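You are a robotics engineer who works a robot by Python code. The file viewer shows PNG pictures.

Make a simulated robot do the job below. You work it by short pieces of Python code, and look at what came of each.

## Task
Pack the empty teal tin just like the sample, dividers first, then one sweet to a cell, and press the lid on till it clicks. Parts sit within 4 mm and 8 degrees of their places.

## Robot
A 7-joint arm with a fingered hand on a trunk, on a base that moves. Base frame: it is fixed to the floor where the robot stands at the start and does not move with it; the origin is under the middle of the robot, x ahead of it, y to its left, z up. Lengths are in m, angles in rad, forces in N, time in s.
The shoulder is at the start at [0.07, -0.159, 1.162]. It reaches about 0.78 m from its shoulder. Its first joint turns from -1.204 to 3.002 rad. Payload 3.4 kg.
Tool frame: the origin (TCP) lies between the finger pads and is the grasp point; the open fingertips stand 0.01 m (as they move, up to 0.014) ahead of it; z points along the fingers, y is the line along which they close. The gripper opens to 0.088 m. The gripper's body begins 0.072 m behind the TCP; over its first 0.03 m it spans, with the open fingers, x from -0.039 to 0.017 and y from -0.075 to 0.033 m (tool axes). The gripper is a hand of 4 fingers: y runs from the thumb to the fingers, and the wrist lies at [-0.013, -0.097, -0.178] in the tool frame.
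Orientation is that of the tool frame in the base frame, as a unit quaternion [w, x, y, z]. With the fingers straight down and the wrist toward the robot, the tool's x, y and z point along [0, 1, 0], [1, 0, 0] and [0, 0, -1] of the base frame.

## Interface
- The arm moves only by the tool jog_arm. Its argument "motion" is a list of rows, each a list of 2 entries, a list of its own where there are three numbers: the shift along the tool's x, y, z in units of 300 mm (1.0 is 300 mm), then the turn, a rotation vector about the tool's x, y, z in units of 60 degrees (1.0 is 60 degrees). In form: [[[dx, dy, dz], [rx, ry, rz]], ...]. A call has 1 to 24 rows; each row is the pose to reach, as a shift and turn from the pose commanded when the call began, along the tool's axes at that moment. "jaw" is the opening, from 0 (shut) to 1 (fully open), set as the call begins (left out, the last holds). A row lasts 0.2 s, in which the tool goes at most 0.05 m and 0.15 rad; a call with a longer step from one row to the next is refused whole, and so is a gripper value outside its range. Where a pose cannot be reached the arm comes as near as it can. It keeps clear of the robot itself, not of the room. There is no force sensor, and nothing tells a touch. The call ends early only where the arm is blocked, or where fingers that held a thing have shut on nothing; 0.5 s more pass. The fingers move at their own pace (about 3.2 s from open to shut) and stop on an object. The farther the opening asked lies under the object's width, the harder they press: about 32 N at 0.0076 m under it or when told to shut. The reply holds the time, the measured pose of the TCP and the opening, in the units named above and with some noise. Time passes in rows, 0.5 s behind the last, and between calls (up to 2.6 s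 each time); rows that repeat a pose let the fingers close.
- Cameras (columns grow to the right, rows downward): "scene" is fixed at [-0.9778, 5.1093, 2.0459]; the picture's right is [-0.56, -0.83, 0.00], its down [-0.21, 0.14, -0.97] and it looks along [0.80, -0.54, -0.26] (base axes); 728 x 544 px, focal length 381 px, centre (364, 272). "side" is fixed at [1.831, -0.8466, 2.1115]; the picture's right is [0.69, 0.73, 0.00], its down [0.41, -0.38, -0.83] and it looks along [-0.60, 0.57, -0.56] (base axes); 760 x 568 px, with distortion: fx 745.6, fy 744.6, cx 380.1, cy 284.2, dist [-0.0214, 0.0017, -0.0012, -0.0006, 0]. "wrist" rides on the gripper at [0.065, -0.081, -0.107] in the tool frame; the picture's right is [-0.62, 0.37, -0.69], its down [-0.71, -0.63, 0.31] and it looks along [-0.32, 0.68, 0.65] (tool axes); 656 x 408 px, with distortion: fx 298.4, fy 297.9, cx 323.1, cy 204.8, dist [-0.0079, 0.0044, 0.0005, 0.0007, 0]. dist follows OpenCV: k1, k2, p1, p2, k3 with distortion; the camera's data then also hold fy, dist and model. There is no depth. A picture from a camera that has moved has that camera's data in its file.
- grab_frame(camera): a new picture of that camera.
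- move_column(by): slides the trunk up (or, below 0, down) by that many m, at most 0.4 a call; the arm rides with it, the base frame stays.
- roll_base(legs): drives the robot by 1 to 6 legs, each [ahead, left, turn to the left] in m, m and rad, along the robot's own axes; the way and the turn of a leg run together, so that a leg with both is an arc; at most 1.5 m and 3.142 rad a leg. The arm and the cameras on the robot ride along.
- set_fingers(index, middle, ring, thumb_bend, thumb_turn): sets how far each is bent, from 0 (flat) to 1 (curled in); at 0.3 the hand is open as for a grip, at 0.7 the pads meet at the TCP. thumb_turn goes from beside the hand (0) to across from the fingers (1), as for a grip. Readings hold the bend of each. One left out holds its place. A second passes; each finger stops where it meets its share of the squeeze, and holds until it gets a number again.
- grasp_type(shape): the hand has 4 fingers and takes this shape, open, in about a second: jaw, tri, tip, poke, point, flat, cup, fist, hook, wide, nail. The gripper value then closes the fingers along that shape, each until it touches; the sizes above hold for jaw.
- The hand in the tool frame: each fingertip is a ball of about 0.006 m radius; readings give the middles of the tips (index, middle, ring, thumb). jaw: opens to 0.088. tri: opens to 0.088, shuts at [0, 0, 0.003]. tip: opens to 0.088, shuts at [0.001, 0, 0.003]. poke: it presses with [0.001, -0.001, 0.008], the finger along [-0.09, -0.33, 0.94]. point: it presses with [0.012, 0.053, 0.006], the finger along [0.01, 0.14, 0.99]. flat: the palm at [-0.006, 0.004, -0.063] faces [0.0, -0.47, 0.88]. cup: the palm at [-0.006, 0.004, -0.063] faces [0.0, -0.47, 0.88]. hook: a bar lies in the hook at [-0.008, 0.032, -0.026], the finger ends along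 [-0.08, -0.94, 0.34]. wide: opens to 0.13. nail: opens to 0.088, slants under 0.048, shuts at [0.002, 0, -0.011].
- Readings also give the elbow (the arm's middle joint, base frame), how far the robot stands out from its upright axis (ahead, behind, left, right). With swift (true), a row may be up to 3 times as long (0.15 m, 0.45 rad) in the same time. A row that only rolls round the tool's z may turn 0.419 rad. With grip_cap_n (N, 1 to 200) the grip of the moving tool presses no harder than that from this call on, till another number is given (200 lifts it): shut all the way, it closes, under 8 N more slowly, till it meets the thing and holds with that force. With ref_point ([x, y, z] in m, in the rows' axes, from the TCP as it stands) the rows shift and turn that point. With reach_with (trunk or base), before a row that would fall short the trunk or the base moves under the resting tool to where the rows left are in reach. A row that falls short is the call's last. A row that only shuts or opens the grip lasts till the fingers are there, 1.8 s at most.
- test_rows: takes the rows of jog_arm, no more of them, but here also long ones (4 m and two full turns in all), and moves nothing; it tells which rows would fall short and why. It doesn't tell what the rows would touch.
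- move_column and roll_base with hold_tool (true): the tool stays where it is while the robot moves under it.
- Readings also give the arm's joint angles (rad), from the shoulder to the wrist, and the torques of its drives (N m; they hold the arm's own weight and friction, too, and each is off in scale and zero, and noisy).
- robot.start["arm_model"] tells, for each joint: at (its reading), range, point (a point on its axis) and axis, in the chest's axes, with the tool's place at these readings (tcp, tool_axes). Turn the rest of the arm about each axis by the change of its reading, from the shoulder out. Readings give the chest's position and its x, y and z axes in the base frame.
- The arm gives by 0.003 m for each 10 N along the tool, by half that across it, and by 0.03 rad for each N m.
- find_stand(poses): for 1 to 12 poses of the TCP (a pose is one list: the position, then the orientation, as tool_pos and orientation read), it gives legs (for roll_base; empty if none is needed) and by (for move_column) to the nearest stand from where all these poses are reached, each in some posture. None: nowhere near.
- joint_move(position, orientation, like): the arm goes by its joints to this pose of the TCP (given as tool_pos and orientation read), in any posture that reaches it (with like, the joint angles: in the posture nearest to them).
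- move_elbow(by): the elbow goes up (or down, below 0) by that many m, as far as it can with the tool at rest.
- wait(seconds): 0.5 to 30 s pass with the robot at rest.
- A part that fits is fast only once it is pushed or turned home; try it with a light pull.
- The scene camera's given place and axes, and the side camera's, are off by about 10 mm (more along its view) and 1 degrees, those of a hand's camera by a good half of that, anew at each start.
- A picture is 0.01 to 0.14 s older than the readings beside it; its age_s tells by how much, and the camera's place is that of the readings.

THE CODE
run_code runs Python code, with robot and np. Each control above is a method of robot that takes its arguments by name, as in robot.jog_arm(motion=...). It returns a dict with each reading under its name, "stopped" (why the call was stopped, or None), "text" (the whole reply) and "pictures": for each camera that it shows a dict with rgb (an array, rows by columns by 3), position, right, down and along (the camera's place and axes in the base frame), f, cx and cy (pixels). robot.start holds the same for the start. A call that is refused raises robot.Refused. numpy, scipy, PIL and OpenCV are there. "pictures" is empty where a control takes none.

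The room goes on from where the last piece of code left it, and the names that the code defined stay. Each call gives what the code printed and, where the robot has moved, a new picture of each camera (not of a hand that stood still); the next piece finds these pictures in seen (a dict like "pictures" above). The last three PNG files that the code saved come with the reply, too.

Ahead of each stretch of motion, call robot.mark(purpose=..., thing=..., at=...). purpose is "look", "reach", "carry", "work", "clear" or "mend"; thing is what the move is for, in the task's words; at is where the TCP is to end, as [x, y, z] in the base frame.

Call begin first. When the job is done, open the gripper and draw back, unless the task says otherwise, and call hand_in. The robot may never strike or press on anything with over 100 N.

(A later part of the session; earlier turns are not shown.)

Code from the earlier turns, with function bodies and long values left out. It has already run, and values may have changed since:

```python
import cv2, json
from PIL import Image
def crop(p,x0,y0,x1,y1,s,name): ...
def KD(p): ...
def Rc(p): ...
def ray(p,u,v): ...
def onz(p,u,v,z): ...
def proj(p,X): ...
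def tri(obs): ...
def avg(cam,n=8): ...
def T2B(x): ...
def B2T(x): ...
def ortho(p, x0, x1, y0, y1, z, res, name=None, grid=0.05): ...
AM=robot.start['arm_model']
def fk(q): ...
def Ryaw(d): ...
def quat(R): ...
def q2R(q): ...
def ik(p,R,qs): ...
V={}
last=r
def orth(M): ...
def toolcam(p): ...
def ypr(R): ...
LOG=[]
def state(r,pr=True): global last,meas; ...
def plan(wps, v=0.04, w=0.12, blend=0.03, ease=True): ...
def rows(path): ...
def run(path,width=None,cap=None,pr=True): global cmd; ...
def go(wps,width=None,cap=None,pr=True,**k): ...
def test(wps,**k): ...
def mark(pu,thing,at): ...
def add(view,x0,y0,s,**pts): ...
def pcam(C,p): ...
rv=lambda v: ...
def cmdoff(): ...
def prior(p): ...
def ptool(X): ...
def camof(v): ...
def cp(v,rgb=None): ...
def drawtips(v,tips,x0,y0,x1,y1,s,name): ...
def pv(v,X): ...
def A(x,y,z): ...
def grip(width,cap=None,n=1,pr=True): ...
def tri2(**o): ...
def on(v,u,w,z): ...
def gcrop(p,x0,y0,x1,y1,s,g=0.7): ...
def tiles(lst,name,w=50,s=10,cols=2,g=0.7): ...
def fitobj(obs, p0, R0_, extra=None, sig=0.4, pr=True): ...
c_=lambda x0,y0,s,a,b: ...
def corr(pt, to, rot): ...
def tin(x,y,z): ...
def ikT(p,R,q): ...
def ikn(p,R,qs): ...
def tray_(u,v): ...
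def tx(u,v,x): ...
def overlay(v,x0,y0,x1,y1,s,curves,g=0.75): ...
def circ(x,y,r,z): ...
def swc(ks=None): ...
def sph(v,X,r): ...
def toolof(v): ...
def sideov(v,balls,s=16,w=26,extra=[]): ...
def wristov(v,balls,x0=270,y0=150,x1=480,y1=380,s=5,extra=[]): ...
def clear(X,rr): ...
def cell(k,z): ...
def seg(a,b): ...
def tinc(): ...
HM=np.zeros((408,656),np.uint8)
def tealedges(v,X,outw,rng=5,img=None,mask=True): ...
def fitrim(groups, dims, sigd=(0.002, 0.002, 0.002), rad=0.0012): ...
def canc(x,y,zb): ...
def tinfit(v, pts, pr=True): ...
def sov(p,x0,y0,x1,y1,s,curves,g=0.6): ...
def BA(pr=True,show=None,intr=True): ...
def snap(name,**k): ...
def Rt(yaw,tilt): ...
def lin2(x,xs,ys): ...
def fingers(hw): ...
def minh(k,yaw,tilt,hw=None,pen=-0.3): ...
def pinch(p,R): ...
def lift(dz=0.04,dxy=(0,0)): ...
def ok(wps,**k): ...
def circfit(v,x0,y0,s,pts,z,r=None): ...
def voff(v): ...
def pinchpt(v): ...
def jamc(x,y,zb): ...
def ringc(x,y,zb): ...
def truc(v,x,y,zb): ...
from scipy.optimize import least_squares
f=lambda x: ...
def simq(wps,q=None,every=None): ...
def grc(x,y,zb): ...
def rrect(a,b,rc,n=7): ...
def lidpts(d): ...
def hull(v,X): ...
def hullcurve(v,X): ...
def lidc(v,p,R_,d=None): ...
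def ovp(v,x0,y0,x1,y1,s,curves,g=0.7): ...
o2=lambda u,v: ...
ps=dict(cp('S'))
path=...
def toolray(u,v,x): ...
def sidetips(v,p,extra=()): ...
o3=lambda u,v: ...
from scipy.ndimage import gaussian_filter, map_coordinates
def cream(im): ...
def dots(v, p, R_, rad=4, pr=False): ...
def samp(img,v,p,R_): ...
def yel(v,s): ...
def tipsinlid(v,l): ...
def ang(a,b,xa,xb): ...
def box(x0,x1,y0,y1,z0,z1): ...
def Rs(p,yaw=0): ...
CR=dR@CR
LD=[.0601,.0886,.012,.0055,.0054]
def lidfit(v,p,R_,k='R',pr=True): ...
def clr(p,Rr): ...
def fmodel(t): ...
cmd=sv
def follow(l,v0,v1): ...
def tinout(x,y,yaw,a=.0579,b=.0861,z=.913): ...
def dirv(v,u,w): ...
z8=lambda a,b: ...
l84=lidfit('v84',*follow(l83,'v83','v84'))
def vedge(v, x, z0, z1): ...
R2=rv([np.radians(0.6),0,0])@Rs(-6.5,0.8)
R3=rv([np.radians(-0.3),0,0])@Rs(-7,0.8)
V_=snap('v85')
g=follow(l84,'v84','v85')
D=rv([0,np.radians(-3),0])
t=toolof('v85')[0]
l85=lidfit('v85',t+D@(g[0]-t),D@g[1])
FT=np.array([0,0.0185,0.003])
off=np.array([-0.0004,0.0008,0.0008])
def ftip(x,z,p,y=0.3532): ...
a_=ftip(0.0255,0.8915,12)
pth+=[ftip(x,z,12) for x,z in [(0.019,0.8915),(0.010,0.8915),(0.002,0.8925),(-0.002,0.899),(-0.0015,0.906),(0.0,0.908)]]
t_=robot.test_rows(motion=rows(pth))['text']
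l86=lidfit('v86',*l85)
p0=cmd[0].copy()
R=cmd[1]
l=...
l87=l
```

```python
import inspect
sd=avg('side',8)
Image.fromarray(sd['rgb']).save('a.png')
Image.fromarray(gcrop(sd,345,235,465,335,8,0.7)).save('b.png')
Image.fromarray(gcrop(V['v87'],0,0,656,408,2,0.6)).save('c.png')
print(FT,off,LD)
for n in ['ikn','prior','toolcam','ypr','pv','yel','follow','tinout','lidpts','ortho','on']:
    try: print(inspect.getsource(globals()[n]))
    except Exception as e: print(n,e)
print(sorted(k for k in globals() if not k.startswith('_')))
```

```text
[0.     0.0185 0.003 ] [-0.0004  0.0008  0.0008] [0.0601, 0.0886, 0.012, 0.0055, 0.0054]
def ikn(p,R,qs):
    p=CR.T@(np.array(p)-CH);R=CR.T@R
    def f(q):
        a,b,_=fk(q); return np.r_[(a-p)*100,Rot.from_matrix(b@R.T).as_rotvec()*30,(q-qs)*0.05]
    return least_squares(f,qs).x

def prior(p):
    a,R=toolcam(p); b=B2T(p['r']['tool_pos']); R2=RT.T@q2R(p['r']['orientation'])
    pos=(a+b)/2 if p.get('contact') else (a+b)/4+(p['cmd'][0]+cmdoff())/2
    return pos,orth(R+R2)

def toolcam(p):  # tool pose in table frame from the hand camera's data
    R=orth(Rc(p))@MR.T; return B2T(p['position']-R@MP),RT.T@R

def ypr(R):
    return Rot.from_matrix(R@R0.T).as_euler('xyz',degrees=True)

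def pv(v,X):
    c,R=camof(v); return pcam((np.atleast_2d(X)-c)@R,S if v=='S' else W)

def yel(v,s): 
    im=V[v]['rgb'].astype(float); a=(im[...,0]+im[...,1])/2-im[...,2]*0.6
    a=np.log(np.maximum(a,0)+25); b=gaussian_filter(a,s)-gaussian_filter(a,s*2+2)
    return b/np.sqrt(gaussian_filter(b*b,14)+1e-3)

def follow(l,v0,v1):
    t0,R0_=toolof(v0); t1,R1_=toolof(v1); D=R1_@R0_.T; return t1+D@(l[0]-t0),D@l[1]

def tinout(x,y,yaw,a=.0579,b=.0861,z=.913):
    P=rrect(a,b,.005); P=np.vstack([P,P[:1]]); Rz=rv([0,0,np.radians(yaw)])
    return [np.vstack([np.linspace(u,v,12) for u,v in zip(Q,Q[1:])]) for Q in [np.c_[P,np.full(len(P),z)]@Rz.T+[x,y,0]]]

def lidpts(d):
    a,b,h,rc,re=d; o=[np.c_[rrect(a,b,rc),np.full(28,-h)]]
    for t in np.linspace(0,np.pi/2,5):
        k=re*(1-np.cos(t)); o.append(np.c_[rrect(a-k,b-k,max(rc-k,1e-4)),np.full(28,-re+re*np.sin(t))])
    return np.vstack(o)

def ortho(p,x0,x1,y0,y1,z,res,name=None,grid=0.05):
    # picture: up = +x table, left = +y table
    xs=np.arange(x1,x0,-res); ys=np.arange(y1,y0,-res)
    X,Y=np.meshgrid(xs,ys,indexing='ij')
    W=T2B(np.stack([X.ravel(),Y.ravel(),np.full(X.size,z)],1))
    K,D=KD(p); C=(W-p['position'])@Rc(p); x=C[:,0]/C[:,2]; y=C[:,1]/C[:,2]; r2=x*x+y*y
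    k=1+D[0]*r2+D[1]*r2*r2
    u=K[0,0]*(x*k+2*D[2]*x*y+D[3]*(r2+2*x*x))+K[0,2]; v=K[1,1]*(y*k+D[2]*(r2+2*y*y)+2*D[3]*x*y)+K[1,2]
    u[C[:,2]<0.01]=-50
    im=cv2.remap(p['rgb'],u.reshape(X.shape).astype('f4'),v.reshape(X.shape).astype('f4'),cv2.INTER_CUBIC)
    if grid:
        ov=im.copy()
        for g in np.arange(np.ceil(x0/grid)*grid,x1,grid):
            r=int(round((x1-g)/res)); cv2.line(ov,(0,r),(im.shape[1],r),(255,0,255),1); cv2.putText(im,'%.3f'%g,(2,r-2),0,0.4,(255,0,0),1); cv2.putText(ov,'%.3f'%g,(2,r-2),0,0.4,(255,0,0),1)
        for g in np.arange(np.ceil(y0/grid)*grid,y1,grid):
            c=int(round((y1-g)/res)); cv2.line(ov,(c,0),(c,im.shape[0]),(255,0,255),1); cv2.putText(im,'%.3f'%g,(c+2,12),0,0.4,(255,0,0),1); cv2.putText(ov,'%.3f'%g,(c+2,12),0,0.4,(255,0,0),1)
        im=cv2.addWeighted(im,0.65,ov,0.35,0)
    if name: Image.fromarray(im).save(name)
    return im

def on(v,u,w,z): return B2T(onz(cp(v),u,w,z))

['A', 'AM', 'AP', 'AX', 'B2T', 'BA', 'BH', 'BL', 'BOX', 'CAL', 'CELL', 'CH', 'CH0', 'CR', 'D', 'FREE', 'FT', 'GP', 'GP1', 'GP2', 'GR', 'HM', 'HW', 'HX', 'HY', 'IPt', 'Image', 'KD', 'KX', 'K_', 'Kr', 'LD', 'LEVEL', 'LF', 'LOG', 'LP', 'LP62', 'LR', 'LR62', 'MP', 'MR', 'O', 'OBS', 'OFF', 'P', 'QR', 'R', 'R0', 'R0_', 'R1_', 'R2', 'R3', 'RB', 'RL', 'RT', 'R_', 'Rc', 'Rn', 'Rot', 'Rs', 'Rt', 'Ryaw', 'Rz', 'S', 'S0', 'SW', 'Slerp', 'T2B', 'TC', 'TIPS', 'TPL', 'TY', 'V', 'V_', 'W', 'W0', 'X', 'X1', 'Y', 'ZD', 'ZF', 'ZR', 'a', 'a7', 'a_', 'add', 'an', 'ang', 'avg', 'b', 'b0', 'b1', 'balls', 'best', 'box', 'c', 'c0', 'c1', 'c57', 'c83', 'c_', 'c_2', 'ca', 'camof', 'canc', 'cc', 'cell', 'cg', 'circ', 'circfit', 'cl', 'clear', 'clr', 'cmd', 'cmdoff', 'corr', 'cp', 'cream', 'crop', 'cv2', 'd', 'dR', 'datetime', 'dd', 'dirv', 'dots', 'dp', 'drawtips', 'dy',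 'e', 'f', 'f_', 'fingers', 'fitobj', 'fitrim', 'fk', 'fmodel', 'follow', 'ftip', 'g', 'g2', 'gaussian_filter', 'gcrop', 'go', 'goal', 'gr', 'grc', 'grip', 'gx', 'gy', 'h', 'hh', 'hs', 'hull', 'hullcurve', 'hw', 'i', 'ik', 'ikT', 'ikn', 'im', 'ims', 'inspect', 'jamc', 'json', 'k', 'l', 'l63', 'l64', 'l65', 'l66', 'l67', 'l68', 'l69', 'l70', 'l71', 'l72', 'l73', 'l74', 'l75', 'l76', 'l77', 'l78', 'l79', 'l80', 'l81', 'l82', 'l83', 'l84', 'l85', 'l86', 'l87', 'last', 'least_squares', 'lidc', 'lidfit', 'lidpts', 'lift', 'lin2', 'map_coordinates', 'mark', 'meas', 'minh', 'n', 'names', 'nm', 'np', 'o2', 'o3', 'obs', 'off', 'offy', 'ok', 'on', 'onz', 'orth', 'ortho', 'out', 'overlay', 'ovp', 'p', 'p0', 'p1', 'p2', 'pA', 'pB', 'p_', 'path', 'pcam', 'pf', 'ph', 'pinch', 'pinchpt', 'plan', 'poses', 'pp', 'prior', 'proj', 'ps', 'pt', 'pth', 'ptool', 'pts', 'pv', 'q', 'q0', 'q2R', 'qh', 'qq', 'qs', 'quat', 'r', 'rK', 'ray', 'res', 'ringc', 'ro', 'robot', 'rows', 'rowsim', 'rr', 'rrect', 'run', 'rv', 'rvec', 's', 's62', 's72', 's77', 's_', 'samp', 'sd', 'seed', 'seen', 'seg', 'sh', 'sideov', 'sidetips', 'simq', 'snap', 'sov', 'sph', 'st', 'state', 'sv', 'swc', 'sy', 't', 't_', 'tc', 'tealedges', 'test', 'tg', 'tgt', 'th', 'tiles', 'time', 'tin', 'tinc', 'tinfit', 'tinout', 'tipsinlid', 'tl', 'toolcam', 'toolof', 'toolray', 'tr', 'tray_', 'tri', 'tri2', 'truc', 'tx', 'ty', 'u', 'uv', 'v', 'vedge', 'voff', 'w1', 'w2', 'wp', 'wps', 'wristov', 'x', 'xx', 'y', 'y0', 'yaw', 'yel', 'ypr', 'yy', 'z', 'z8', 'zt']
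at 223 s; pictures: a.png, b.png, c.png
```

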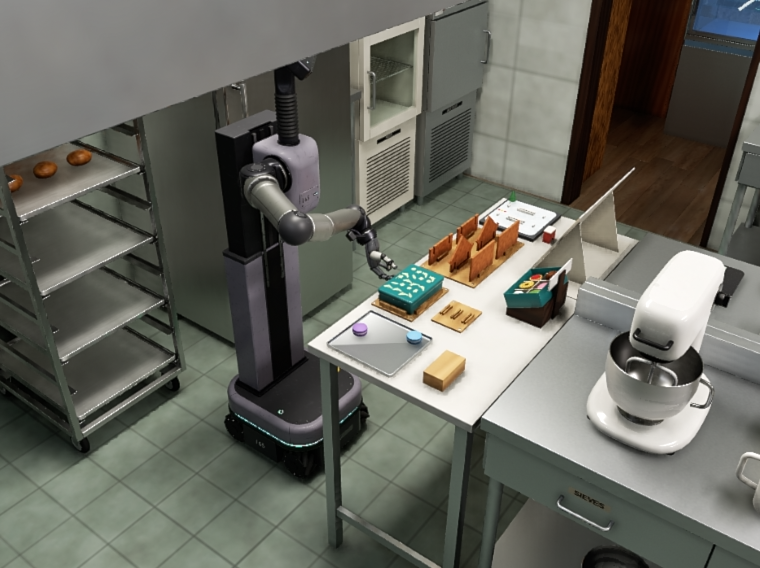

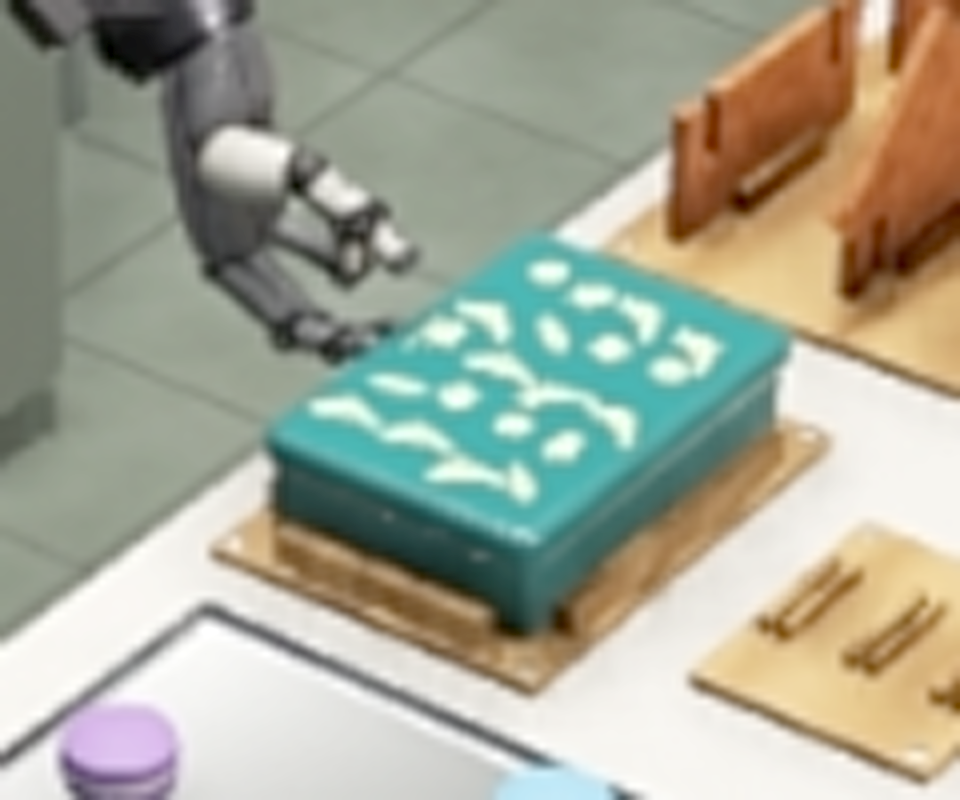

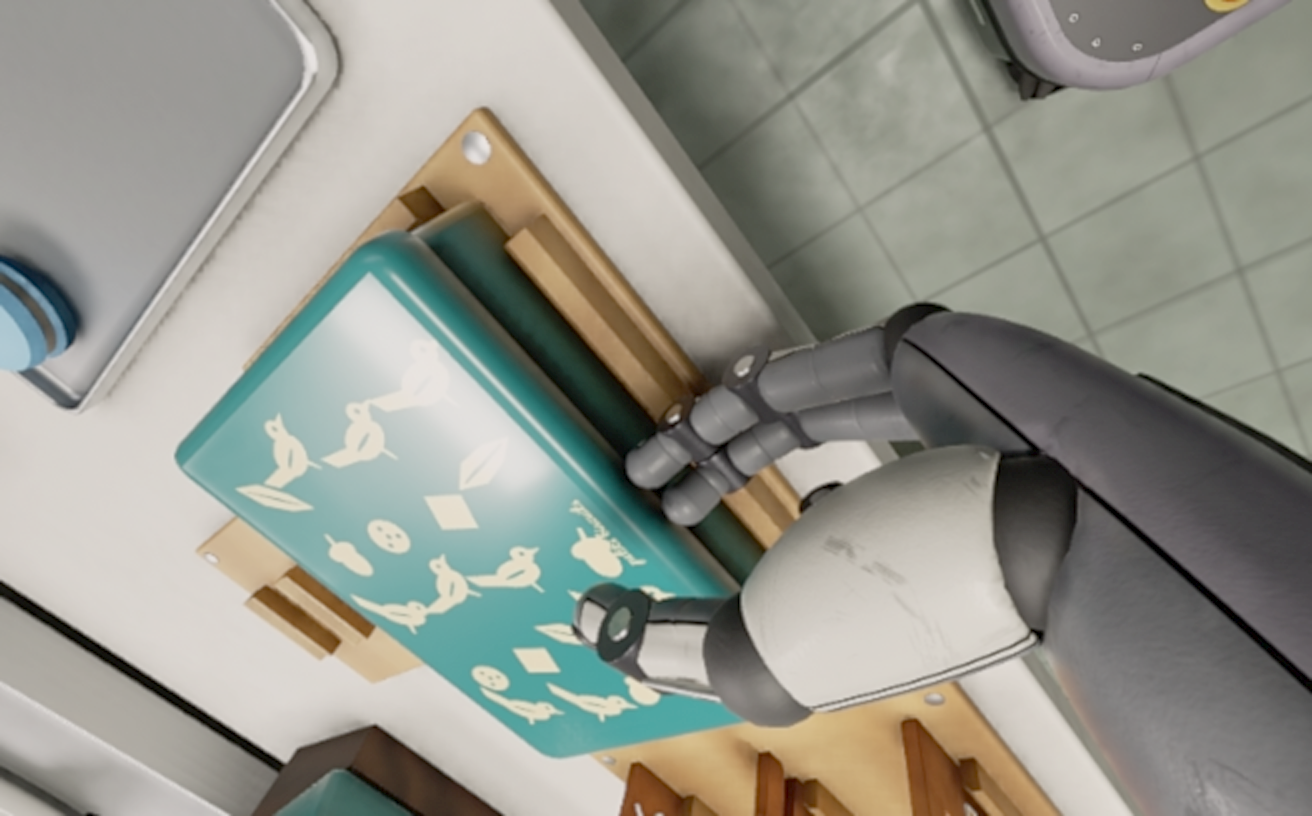

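```python
print(HM)
print(AM)
for p in [30,40,50,60,70]:
    wps=[(cmd[0]+[-0.010,0,0.002],Rs(12,0.8)),([0.03,0.352,0.98],Rs((12+p)/2,0.8)),([0.13,0.352,0.96],Rs(p,0.8)),([0.13,0.352,0.90],Rs(p,0.8))]
    print(p); test(wps); simq(wps)
```

```text
[[0 0 0 ... 0 0 0]
 [0 0 0 ... 0 0 0]
 [0 0 0 ... 0 0 0]
 ...
 [0 0 0 ... 1 1 1]
 [0 0 0 ... 1 1 1]
 [0 0 0 ... 1 1 1]]
{'at': [2.59932, 1.02067, 1.16413, 1.4591, 1.77535, 1.51896, -2.74837], 'range': [[-1.15192, 2.96706], [-0.40143, 2.56563], [-2.56563, 2.56563], [0.03491, 2.51327], [-2.86234, 2.86234], [-2.00713, 2.00713], [-3.00197, 3.00197]], 'point': [[0.0696, -0.0903, 0.0004], [0.0696, -0.157, 0.0005], [0.0922, -0.2285, 0.0382], [0.1662, -0.3815, 0.1395], [0.2434, -0.3714, 0.1988], [0.396, -0.2953, 0.3008], [0.4291, -0.2953, 0.2568]], 'axis': [[0.0, -1.0, 0.0015], [0.8568, -0.0008, -0.5157], [0.2696, -0.8517, 0.4493], [-0.6129, 0.208, 0.7622], [0.7681, 0.383, 0.5131], [-0.3058, 0.9235, -0.2315], [0.6016, -0.001, -0.7988]], 'slides': [False, False, False, False, False, False, False], 'tcp': [0.4929, -0.2829, 0.1229], 'tool_axes': [[0.0002, 1.0, -0.0011], [1.0, -0.0002, -0.0002], [-0.0002, -0.0011, -1.0]]}
30
every row is in reach
fingertips at the last pose, as now bent (base frame): [[0.612, 0.462, 0.883], [0.609, 0.475, 0.882], [0.577, 0.484, 0.929], [0.63, 0.472, 0.916]]
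[0.026 0.351 0.928] [1.57 0.56 1.18 2.28 0.6  1.48 1.91]
[0.03  0.352 0.98 ] [1.68 0.6  1.36 2.26 0.99 1.47 1.73]
[0.13  0.352 0.96 ] [1.64 0.51 1.4  1.77 1.21 1.31 1.33]
[0.13  0.352 0.9  ] [1.53 0.49 1.33 1.72 1.09 1.22 1.37]
40
every row is in reach
fingertips at the last pose, as now bent (base frame): [[0.61, 0.461, 0.884], [0.607, 0.475, 0.884], [0.582, 0.485, 0.935], [0.632, 0.473, 0.914]]
[0.026 0.351 0.928] [1.57 0.56 1.18 2.28 0.6  1.48 1.91]
[0.03  0.352 0.98 ] [1.69 0.61 1.39 2.22 1.11 1.45 1.66]
[0.13  0.352 0.96 ] [1.63 0.47 1.46 1.62 1.41 1.39 1.17]
[0.13  0.352 0.9  ] [1.53 0.45 1.39 1.59 1.31 1.28 1.2 ]
50
every row is in reach
fingertips at the last pose, as now bent (base frame): [[0.607, 0.461, 0.886], [0.604, 0.474, 0.886], [0.589, 0.486, 0.94], [0.634, 0.473, 0.911]]
[0.026 0.351 0.928] [1.57 0.56 1.18 2.28 0.6  1.48 1.91]
[0.03  0.352 0.98 ] [1.69 0.61 1.42 2.17 1.22 1.45 1.6 ]
[0.13  0.352 0.96 ] [1.61 0.41 1.5  1.44 1.57 1.49 1.04]
[0.13  0.352 0.9  ] [1.52 0.39 1.44 1.42 1.5  1.39 1.04]
60
every row is in reach
fingertips at the last pose, as now bent (base frame): [[0.605, 0.46, 0.889], [0.602, 0.474, 0.888], [0.596, 0.487, 0.944], [0.636, 0.473, 0.908]]
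[0.026 0.351 0.928] [1.57 0.56 1.18 2.28 0.6  1.48 1.91]
[0.03  0.352 0.98 ] [1.69 0.6  1.45 2.11 1.33 1.46 1.53]
[0.13  0.352 0.96 ] [1.6  0.32 1.52 1.23 1.7  1.62 0.91]
[0.13  0.352 0.9  ] [1.5  0.31 1.48 1.2  1.65 1.52 0.89]
70
every row is in reach
fingertips at the last pose, as now bent (base frame): [[0.603, 0.46, 0.891], [0.6, 0.474, 0.891], [0.603, 0.489, 0.946], [0.637, 0.473, 0.904]]
[0.026 0.351 0.928] [1.57 0.56 1.18 2.28 0.6  1.48 1.91]
[0.03  0.352 0.98 ] [1.69 0.59 1.47 2.05 1.43 1.47 1.46]
[0.13  0.352 0.96 ] [1.58 0.2  1.54 0.96 1.81 1.76 0.77]
[0.13  0.352 0.9  ] [1.48 0.18 1.49 0.92 1.76 1.67 0.74]
at 223 s; pictures: scene, wrist, side
```

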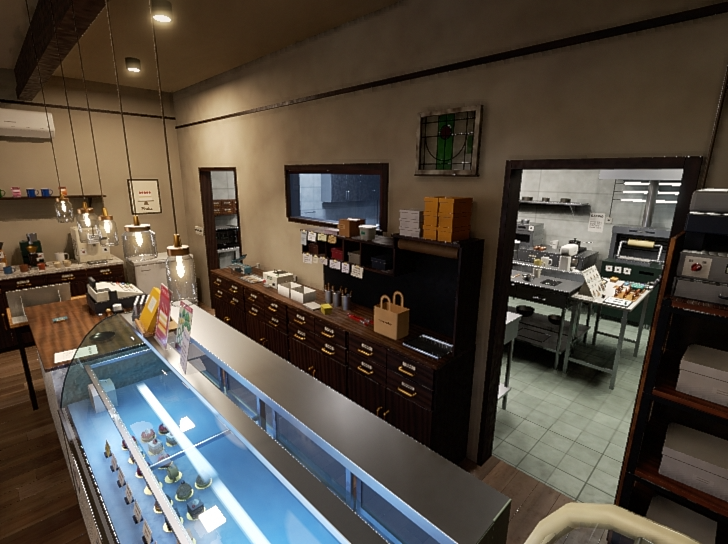

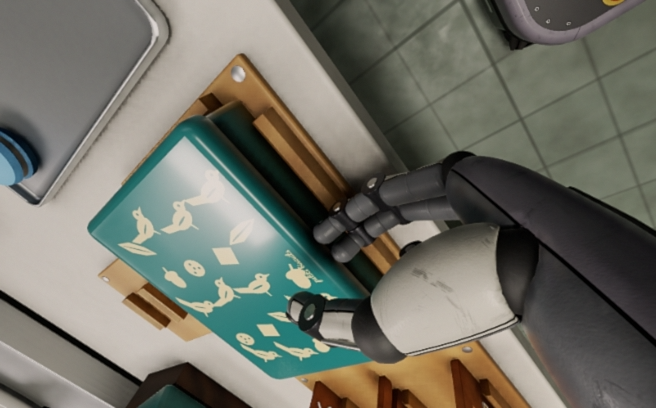

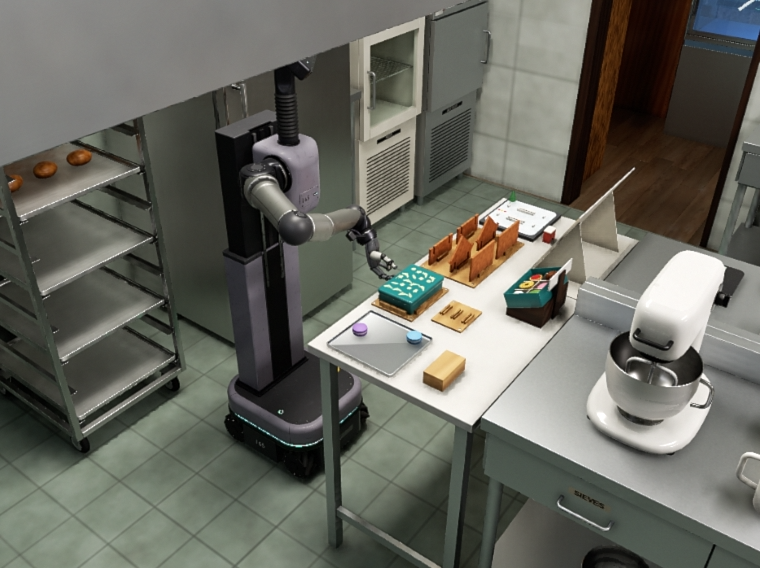

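```python
s87=avg('side',24)
HP=np.array([0.124,0.3525,0.958])
wps=[(cmd[0]+[-0.011,0,0.001],Rs(12,0.8)),([0.030,0.352,0.968],Rs(32,0.8)),(HP,Rs(60,0.8))]
ok(wps,blend=0.02)
# clearance of the fingers from the lid on the way
X_=fmodel(0.0185)
for p_,R_ in plan(wps,blend=0.02,v=0.03):
    Y=X_@R_.T+p_+off; d_=np.hypot(np.maximum(0.0417-Y[:,0],0),np.maximum(Y[:,2]-0.9176,0))-0.006
    print(p_.round(4),round(d_.min()*1000,1))
mark('reach','lid',HP)
go(wps,blend=0.02,v=0.03)
state(robot.grasp_type(shape='fist'))
snap('v88'); l88=lidfit('v88',*l87)
s88=avg('side',24)
Image.fromarray(gcrop(s88,345,215,465,335,7,0.7)).save('b.png')
Image.fromarray(ovp('v88',0,0,656,408,2,lidc('v88',*l88))).save('c.png')
```

```text
[0.0253 0.3514 0.9288] 11.9
[0.0266 0.3516 0.9415] 13.7
[0.0283 0.3518 0.9543] 21.3
[0.0328 0.352  0.9649] 28.9
[0.0498 0.3521 0.9659] 26.5
[0.071  0.3522 0.9636] 25.2
[0.0922 0.3523 0.9614] 24.5
[0.1134 0.3524 0.9591] 23.7
[0.124  0.3525 0.958 ] 23.4
t 225.4 stopped None cmd [0.124  0.3525 0.958 ] [   0.    30.  -179.2] | cam [0.125  0.354  0.9582] [  -0.28   29.77 -179.08] | read [0.1251 0.3545 0.9581] w 0.0263
  tips [[0.0069, 0.0194, 0.0031], [-0.0073, 0.019, 0.003], [-0.0211, -0.0067, -0.0466], [0.0007, -0.0196, 0.0032]] bend [0.58, 0.58, 0.95, 0.57, 1.0]
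  q [1.63, 0.321, 1.482, 1.262, 1.747, 1.593, 0.927] tau [12.75, -0.64, 5.2, -0.96, 0.02, 0.17, 0.0] trunk [-0.785, 0.055]
t 227.0 stopped None cmd [0.124  0.3525 0.958 ] [   0.    30.  -179.2] | cam [0.1251 0.3533 0.9576] [  -0.1    29.94 -178.93] | read [0.1251 0.3544 0.9582] w 0.0
  tips [[0.0053, -0.0047, -0.044], [-0.0084, -0.0058, -0.0442], [-0.0211, -0.0092, -0.0471], [0.0174, 0.0179, -0.0172]] bend [0.97, 0.96, 0.95, 0.87, 0.64]
  q [1.63, 0.321, 1.48, 1.265, 1.745, 1.592, 0.93] tau [12.9, 0.01, 5.32, -0.57, 0.07, 0.05, 0.03] trunk [-0.785, 0.055]
v88 lid [0.0995 0.3523 0.9179] [-0.12  0.29  0.49] rms 0.45 | in tool [ 0.16 41.56 21.72] [  0.11 -59.76  -0.57]
at 227 s; pictures: scene, wrist, side, b.png, c.png
```

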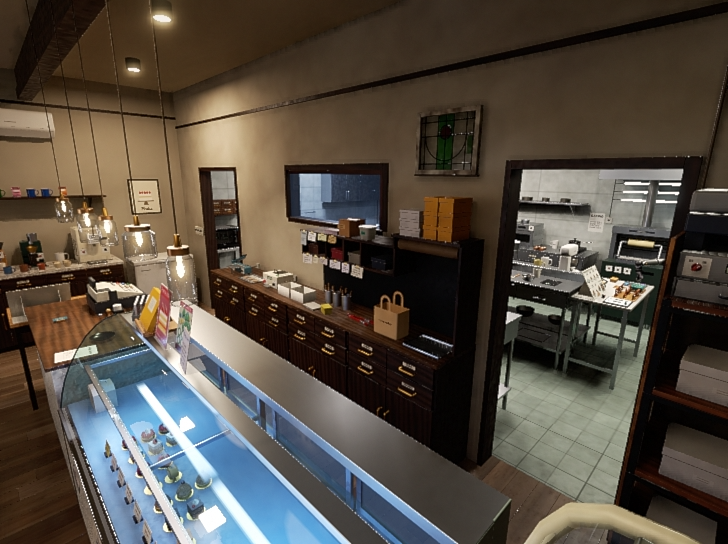

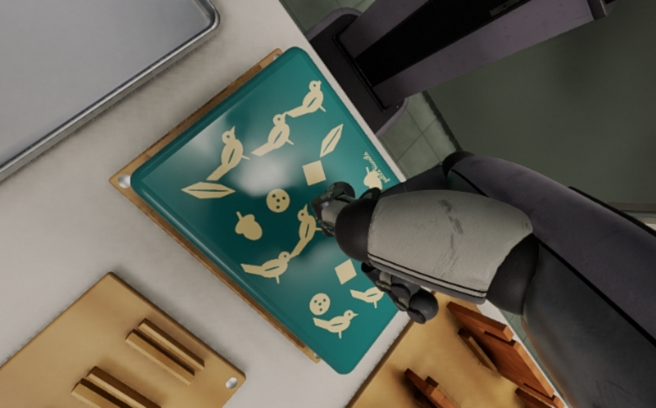

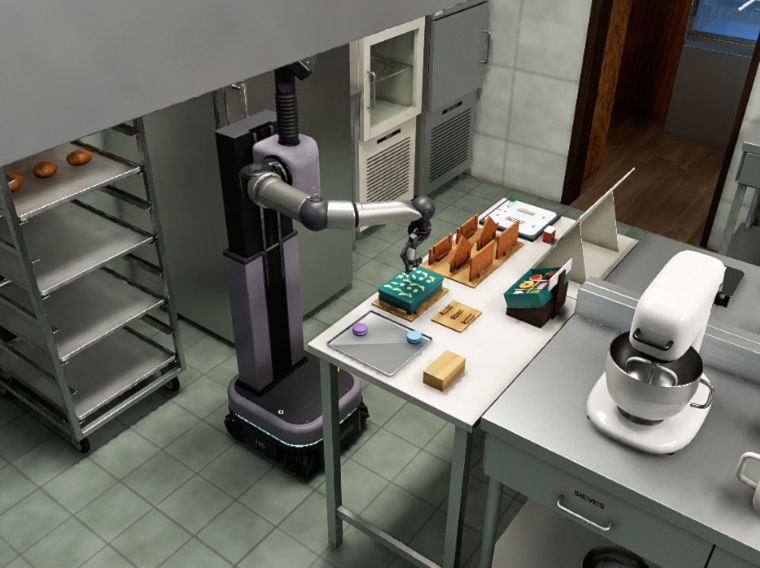

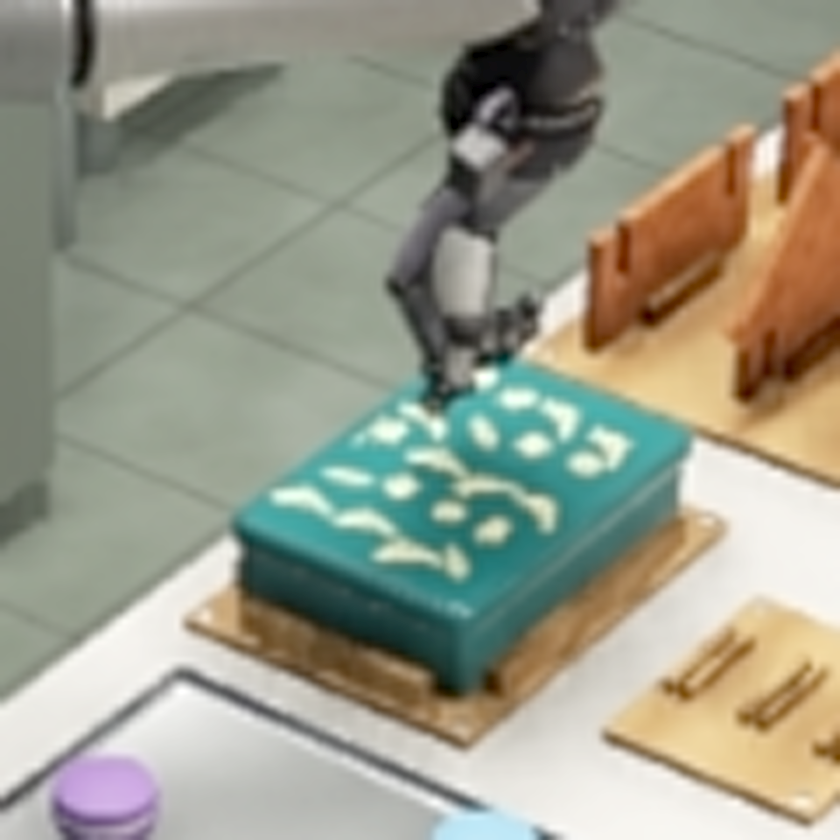

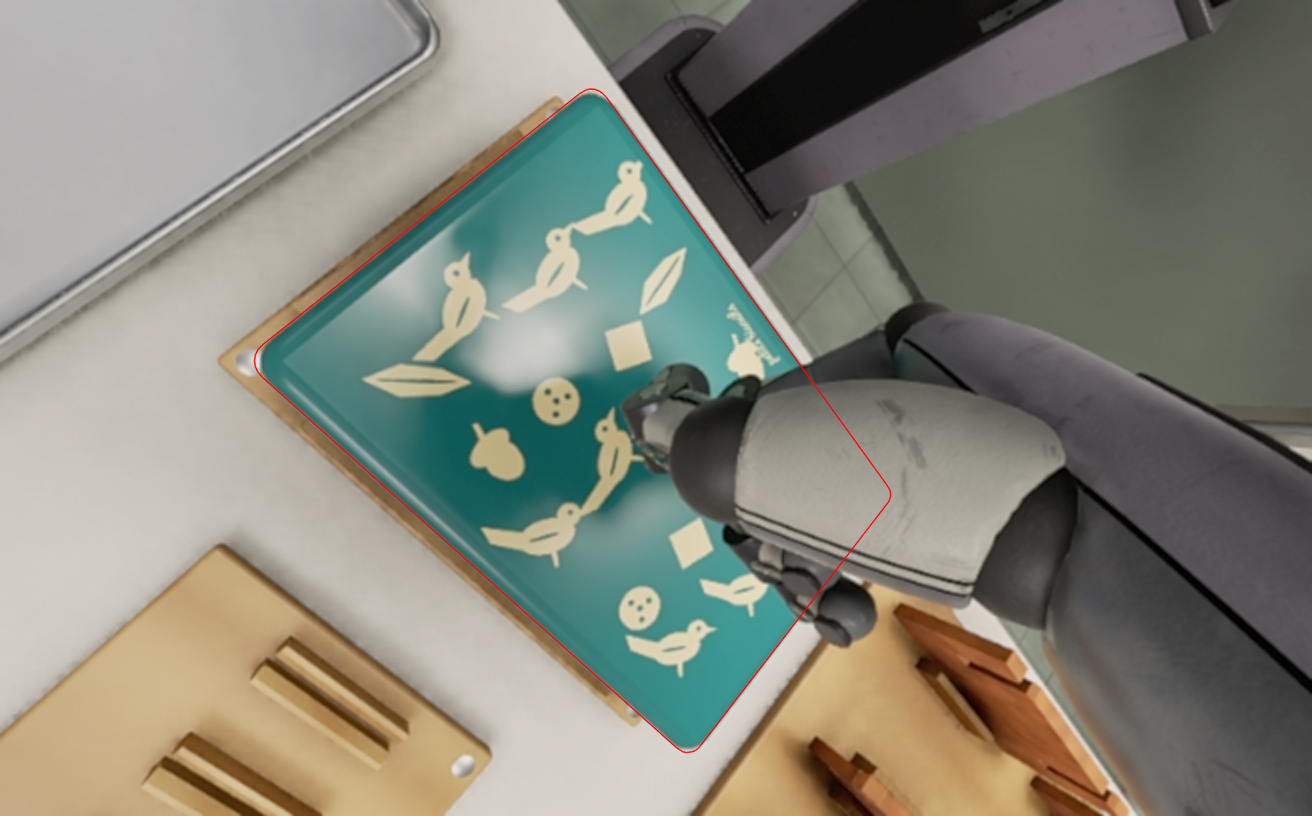

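```python
def tauavg(n=12): return np.mean([robot.grab_frame(camera='wrist')['joint torques'] for i in range(n)],0)
def Jpt(q,pt):
    f=lambda q:(lambda a:CR@(a[0]+a[1]@pt))(fk(q)); q=np.array(q,float)
    return np.stack([(f(q+e*1e-4)-f(q-e*1e-4))/2e-4 for e in np.eye(7)],1)
tau88=tauavg(); print(tau88.round(2))
PP=np.array([0.124,0.366,0.910]); Rp=Rs(60,0.8)
path=[(np.array([0.124,y_,z_]),Rp) for y_,z_ in [(0.356,0.950),(0.362,0.938),(0.366,0.927),(0.366,0.921),(0.366,0.918),(0.366,0.915),(0.366,0.912),(0.366,0.910)]]
print(robot.test_rows(motion=rows(path))['text'])
mark('work','lid',PP)
run(path)
snap('v89'); V['v89']['contact']=True; l89=lidfit('v89',*l88); tipsinlid('v89',l89)
tau89=tauavg(); print(tau89.round(2), 'F',np.linalg.lstsq(Jpt(last['joint angles'],np.array(last['fingertips'][3])).T,tau89-tau88,rcond=None)[0].round(1))
s89=avg('side',24)
Image.fromarray(gcrop(s89,345,215,465,335,7,0.7)).save('b.png')
Image.fromarray(ovp('v89',0,0,656,408,2,lidc('v89',*l89))).save('c.png')
```

```text
Traceback (most recent call last):
  File "code146", line 5, in <module>
    tau88=tauavg(); print(tau88.round(2))
  File "code146", line 1, in tauavg
    def tauavg(n=12): return np.mean([robot.grab_frame(camera='wrist')['joint torques'] for i in range(n)],0)
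                                      ~~~~~~~~~~~~~~~~~~~~~~~~~~~~~~~~^^^^^^^^^^^^^^^^^
KeyError: 'joint torques'
at 227 s; pictures: none, as the robot has not moved
```

```python
tau88=(np.array(LOG[-1][0]['joint torques'])+np.array(LOG[-2][0]['joint torques']))/2
def force(t0=None,pt=None):
    t0=tau88 if t0 is None else t0; pt=np.array(last['fingertips'][3]) if pt is None else pt
    print('F',np.linalg.lstsq(Jpt(last['joint angles'],pt).T,np.array(last['joint torques'])-t0,rcond=None)[0].round(1))
PP=np.array([0.124,0.366,0.910]); Rp=Rs(60,0.8)
path=[(np.array([0.124,y_,z_]),Rp) for y_,z_ in [(0.356,0.950),(0.362,0.938),(0.366,0.927),(0.366,0.921),(0.366,0.918),(0.366,0.915),(0.366,0.912),(0.366,0.910)]]
t_=robot.test_rows(motion=rows(path))['text']; assert t_.startswith('every row'),t_
mark('work','lid',PP)
run(path)
snap('v89'); V['v89']['contact']=True; l89=lidfit('v89',*l88); tipsinlid('v89',l89); force()
s89=avg('side',24)
Image.fromarray(gcrop(s89,345,215,465,335,7,0.7)).save('b.png')
Image.fromarray(ovp('v89',0,0,656,408,2,lidc('v89',*l89))).save('c.png')
```

```text
t 228.9 stopped None cmd [0.124 0.366 0.91 ] [   0.    30.  -179.2] | cam [0.1233 0.3679 0.9173] [  -0.04   29.96 -179.02] | read [0.1244 0.3674 0.9178] w 0.0804
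  tips [[0.0057, -0.0038, -0.0484], [-0.0077, -0.0051, -0.0478], [-0.0212, -0.0076, -0.0529], [0.0167, 0.0152, -0.0183]] bend [1.0, 1.0, 1.0, 0.88, 0.84]
  q [1.564, 0.269, 1.442, 1.215, 1.709, 1.52, 0.927] tau [5.35, -1.12, 0.63, 0.27, 0.74, -0.01, 0.01] trunk [-0.785, 0.055]
v89 lid [0.0991 0.3537 0.9185] [0.17 0.34 0.39] rms 0.63 | in tool [ 13.48  21.15 -13.3 ] [  0.48 -59.74  -0.44]
[[ 3.8  8.  42.9]
 [ 5.1 21.4 43. ]
 [ 4.5 34.9 48.6]
 [ 2.7 -3.2  7.3]]
F [ -3.7   0.  -15.2]
at 229 s; pictures: scene, wrist, side, b.png, c.png
```

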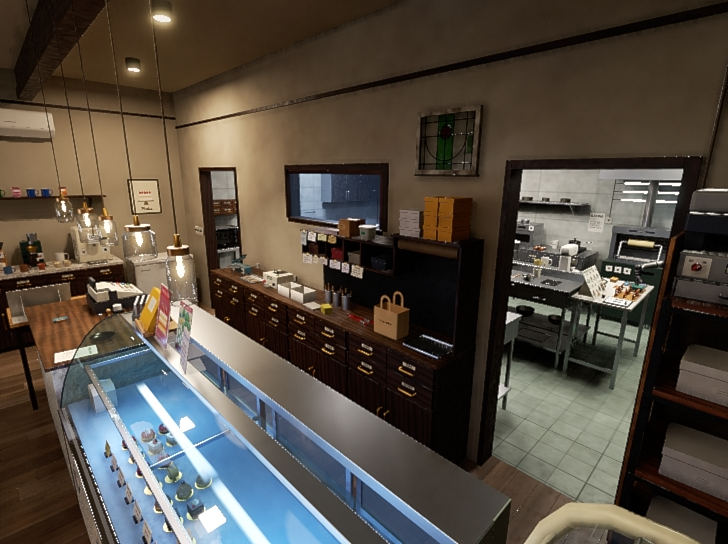

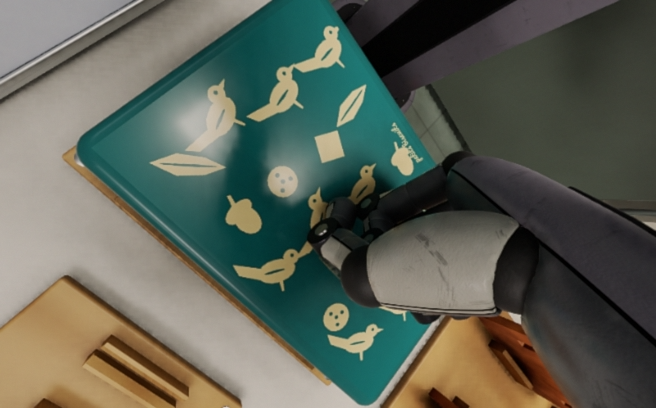

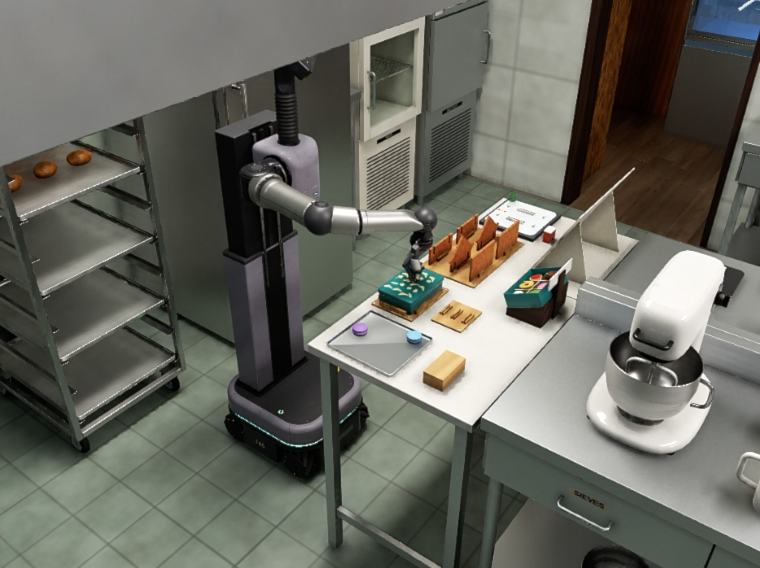

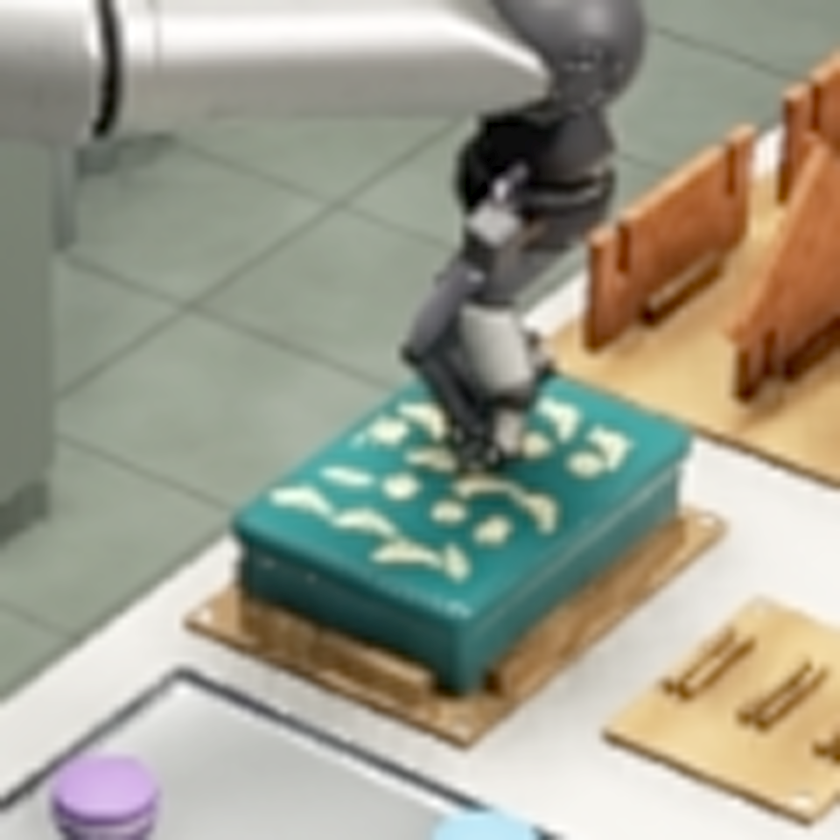

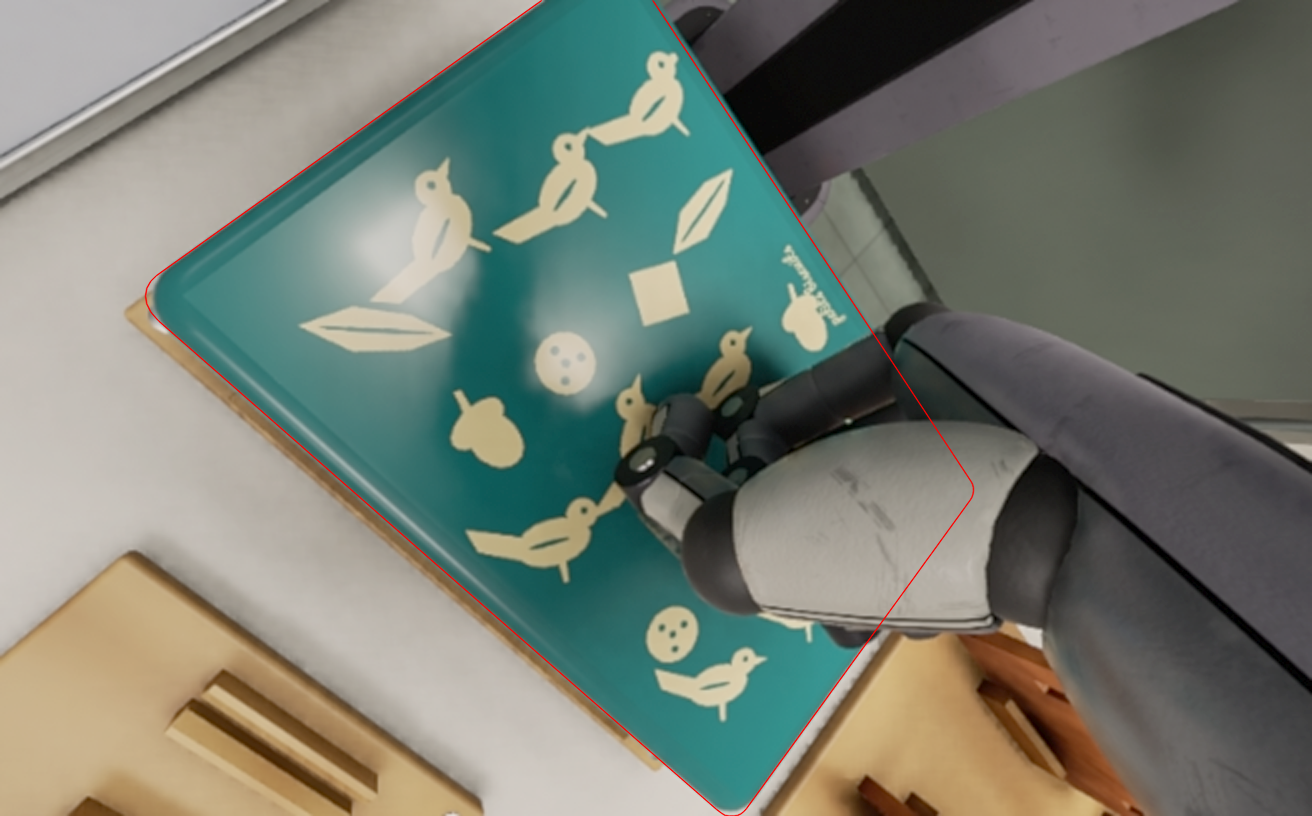

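```python
def shiftim(a,b,mask):
    def f(p):
        im=p['rgb'].astype(float); g=np.log(im[...,0]*0.7+im[...,1]*0.3+20); return gaussian_filter(g,0.8)-gaussian_filter(g,3)
    A_,B_=f(a),f(b); yy_,xx_=np.nonzero(mask)
    B_=B_[yy_.min()-12:yy_.max()+12,xx_.min()-12:xx_.max()+12]
    r=least_squares(lambda x:(1+x[2])*map_coordinates(B_,[yy_-yy_.min()+12+x[1],xx_-xx_.min()+12+x[0]],order=3)+x[3]-A_[yy_,xx_],np.zeros(4)+1e-3,loss='soft_l1',f_scale=0.03,diff_step=None)
    return r.x[:2].round(3)
def pmask(P):
    m=np.zeros((568,760),'u1'); cv2.fillPoly(m,[np.round(np.array(P)/7+[345,215]).astype('i4')],1); return m>0
MK={'lid near-right':pmask([(250,510),(320,460),(500,500),(540,530),(460,600)]),'lid far-left':pmask([(570,440),(620,415),(670,440),(590,500),(560,470)]),
 'tin foot':pmask([(430,670),(490,670),(490,705),(430,705)]),'static':pmask([(600,740),(760,595),(835,640),(835,790),(790,825)])}
for nm_,b_ in [('87',s87),('89',s89)]:
    print(nm_,{k_:shiftim(s88,b_,m_) for k_,m_ in MK.items()})
c_=np.array([0.1,0.353,0.917]); print([ (pv('S',c_+e*1e-3)-pv('S',c_)).round(3) for e in np.eye(3)])
```

```text
87 {'lid near-right': array([-0.01 , -0.016]), 'lid far-left': array([0.071, 0.049]), 'tin foot': array([-0.061,  0.017]), 'static': array([-0.005, -0.009])}
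89 {'lid near-right': array([-0.031,  0.045]), 'lid far-left': array([0.012, 0.029]), 'tin foot': array([-0.016, -0.007]), 'static': array([-0.   , -0.002])}
[array([[0.279, 0.115]]), array([[ 0.196, -0.148]]), array([[ 0.011, -0.285]])]
at 229 s; pictures: none, as the robot has not moved
```

```python
PP=np.array([0.124,0.366,0.902])
mark('work','lid',PP)
run([(np.array([0.124,0.366,z_]),Rp) for z_ in (0.907,0.904,0.902)])
snap('v90'); V['v90']['contact']=True; l90=lidfit('v90',*l89); tipsinlid('v90',l90); force()
s90=avg('side',24)
print({k_:shiftim(s88,s90,m_) for k_,m_ in MK.items()})
Image.fromarray(gcrop(s90,345,215,465,335,7,0.7)).save('b.png')
print(last['text'])
```

```text
t 229.7 stopped None cmd [0.124 0.366 0.902] [   0.    30.  -179.2] | cam [0.1244 0.3661 0.9163] [   0.27   29.67 -178.85] | read [0.1238 0.3673 0.9139] w 0.0804
  tips [[0.0057, -0.0038, -0.0484], [-0.0077, -0.0051, -0.0478], [-0.0212, -0.0076, -0.0529], [0.0159, 0.0143, -0.0185]] bend [1.0, 1.0, 1.0, 0.88, 0.85]
  q [1.56, 0.262, 1.44, 1.199, 1.71, 1.524, 0.92] tau [-0.95, -1.45, -2.7, 1.13, 1.3, -0.12, 0.03] trunk [-0.785, 0.055]
v90 lid [0.0993 0.353  0.917 ] [0.39 0.41 0.42] rms 0.63 | in tool [ 13.28  20.82 -14.05] [  0.84 -59.87  -0.24]
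[[ 4.   8.  42. ]
 [ 5.3 21.5 42. ]
 [ 4.7 35.  47.5]
 [ 3.4 -2.5  7.1]]
F [ -6.9  -0.1 -27.4]
{'lid near-right': array([-0.094,  0.301]), 'lid far-left': array([-0.105,  0.235]), 'tin foot': array([-0.032, -0.006]), 'static': array([-0.002, -0.004])}
t: 229.7
tool_pos: [0.6088, 0.4838, 0.9139]
orientation: [-0.197, 0.744, -0.617, 0.165]
gripper_width: 0.0804
shape: fist
bend: [1.0, 1.0, 1.0, 0.88, 0.85]
fingertips: [[0.0057, -0.0038, -0.0484], [-0.0077, -0.0051, -0.0478], [-0.0212, -0.0076, -0.0529], [0.0159, 0.0143, -0.0185]]
joint angles: [1.56, 0.262, 1.44, 1.199, 1.71, 1.524, 0.92]
joint torques: [-0.95, -1.45, -2.7, 1.13, 1.3, -0.12, 0.03]
elbow: [0.4474, 0.2497, 1.1534]
joints allow a turn about the tool's z of: [1.92, -4.538]
trunk travel left (down, up): [-0.785, 0.055]
robot x, y, heading: [0.0732, 0.3875, 0.183]
stands out: [0.595, 0.257, 0.255, 0.273]
chest position: [0.0711, 0.3873, 1.161]
chest axes: [[0.9843, 0.1767, 0.0015], [-0.1767, 0.9843, 0.0007], [-0.0013, -0.0009, 1.0]]
at 230 s; pictures: scene, wrist, side, b.png
```

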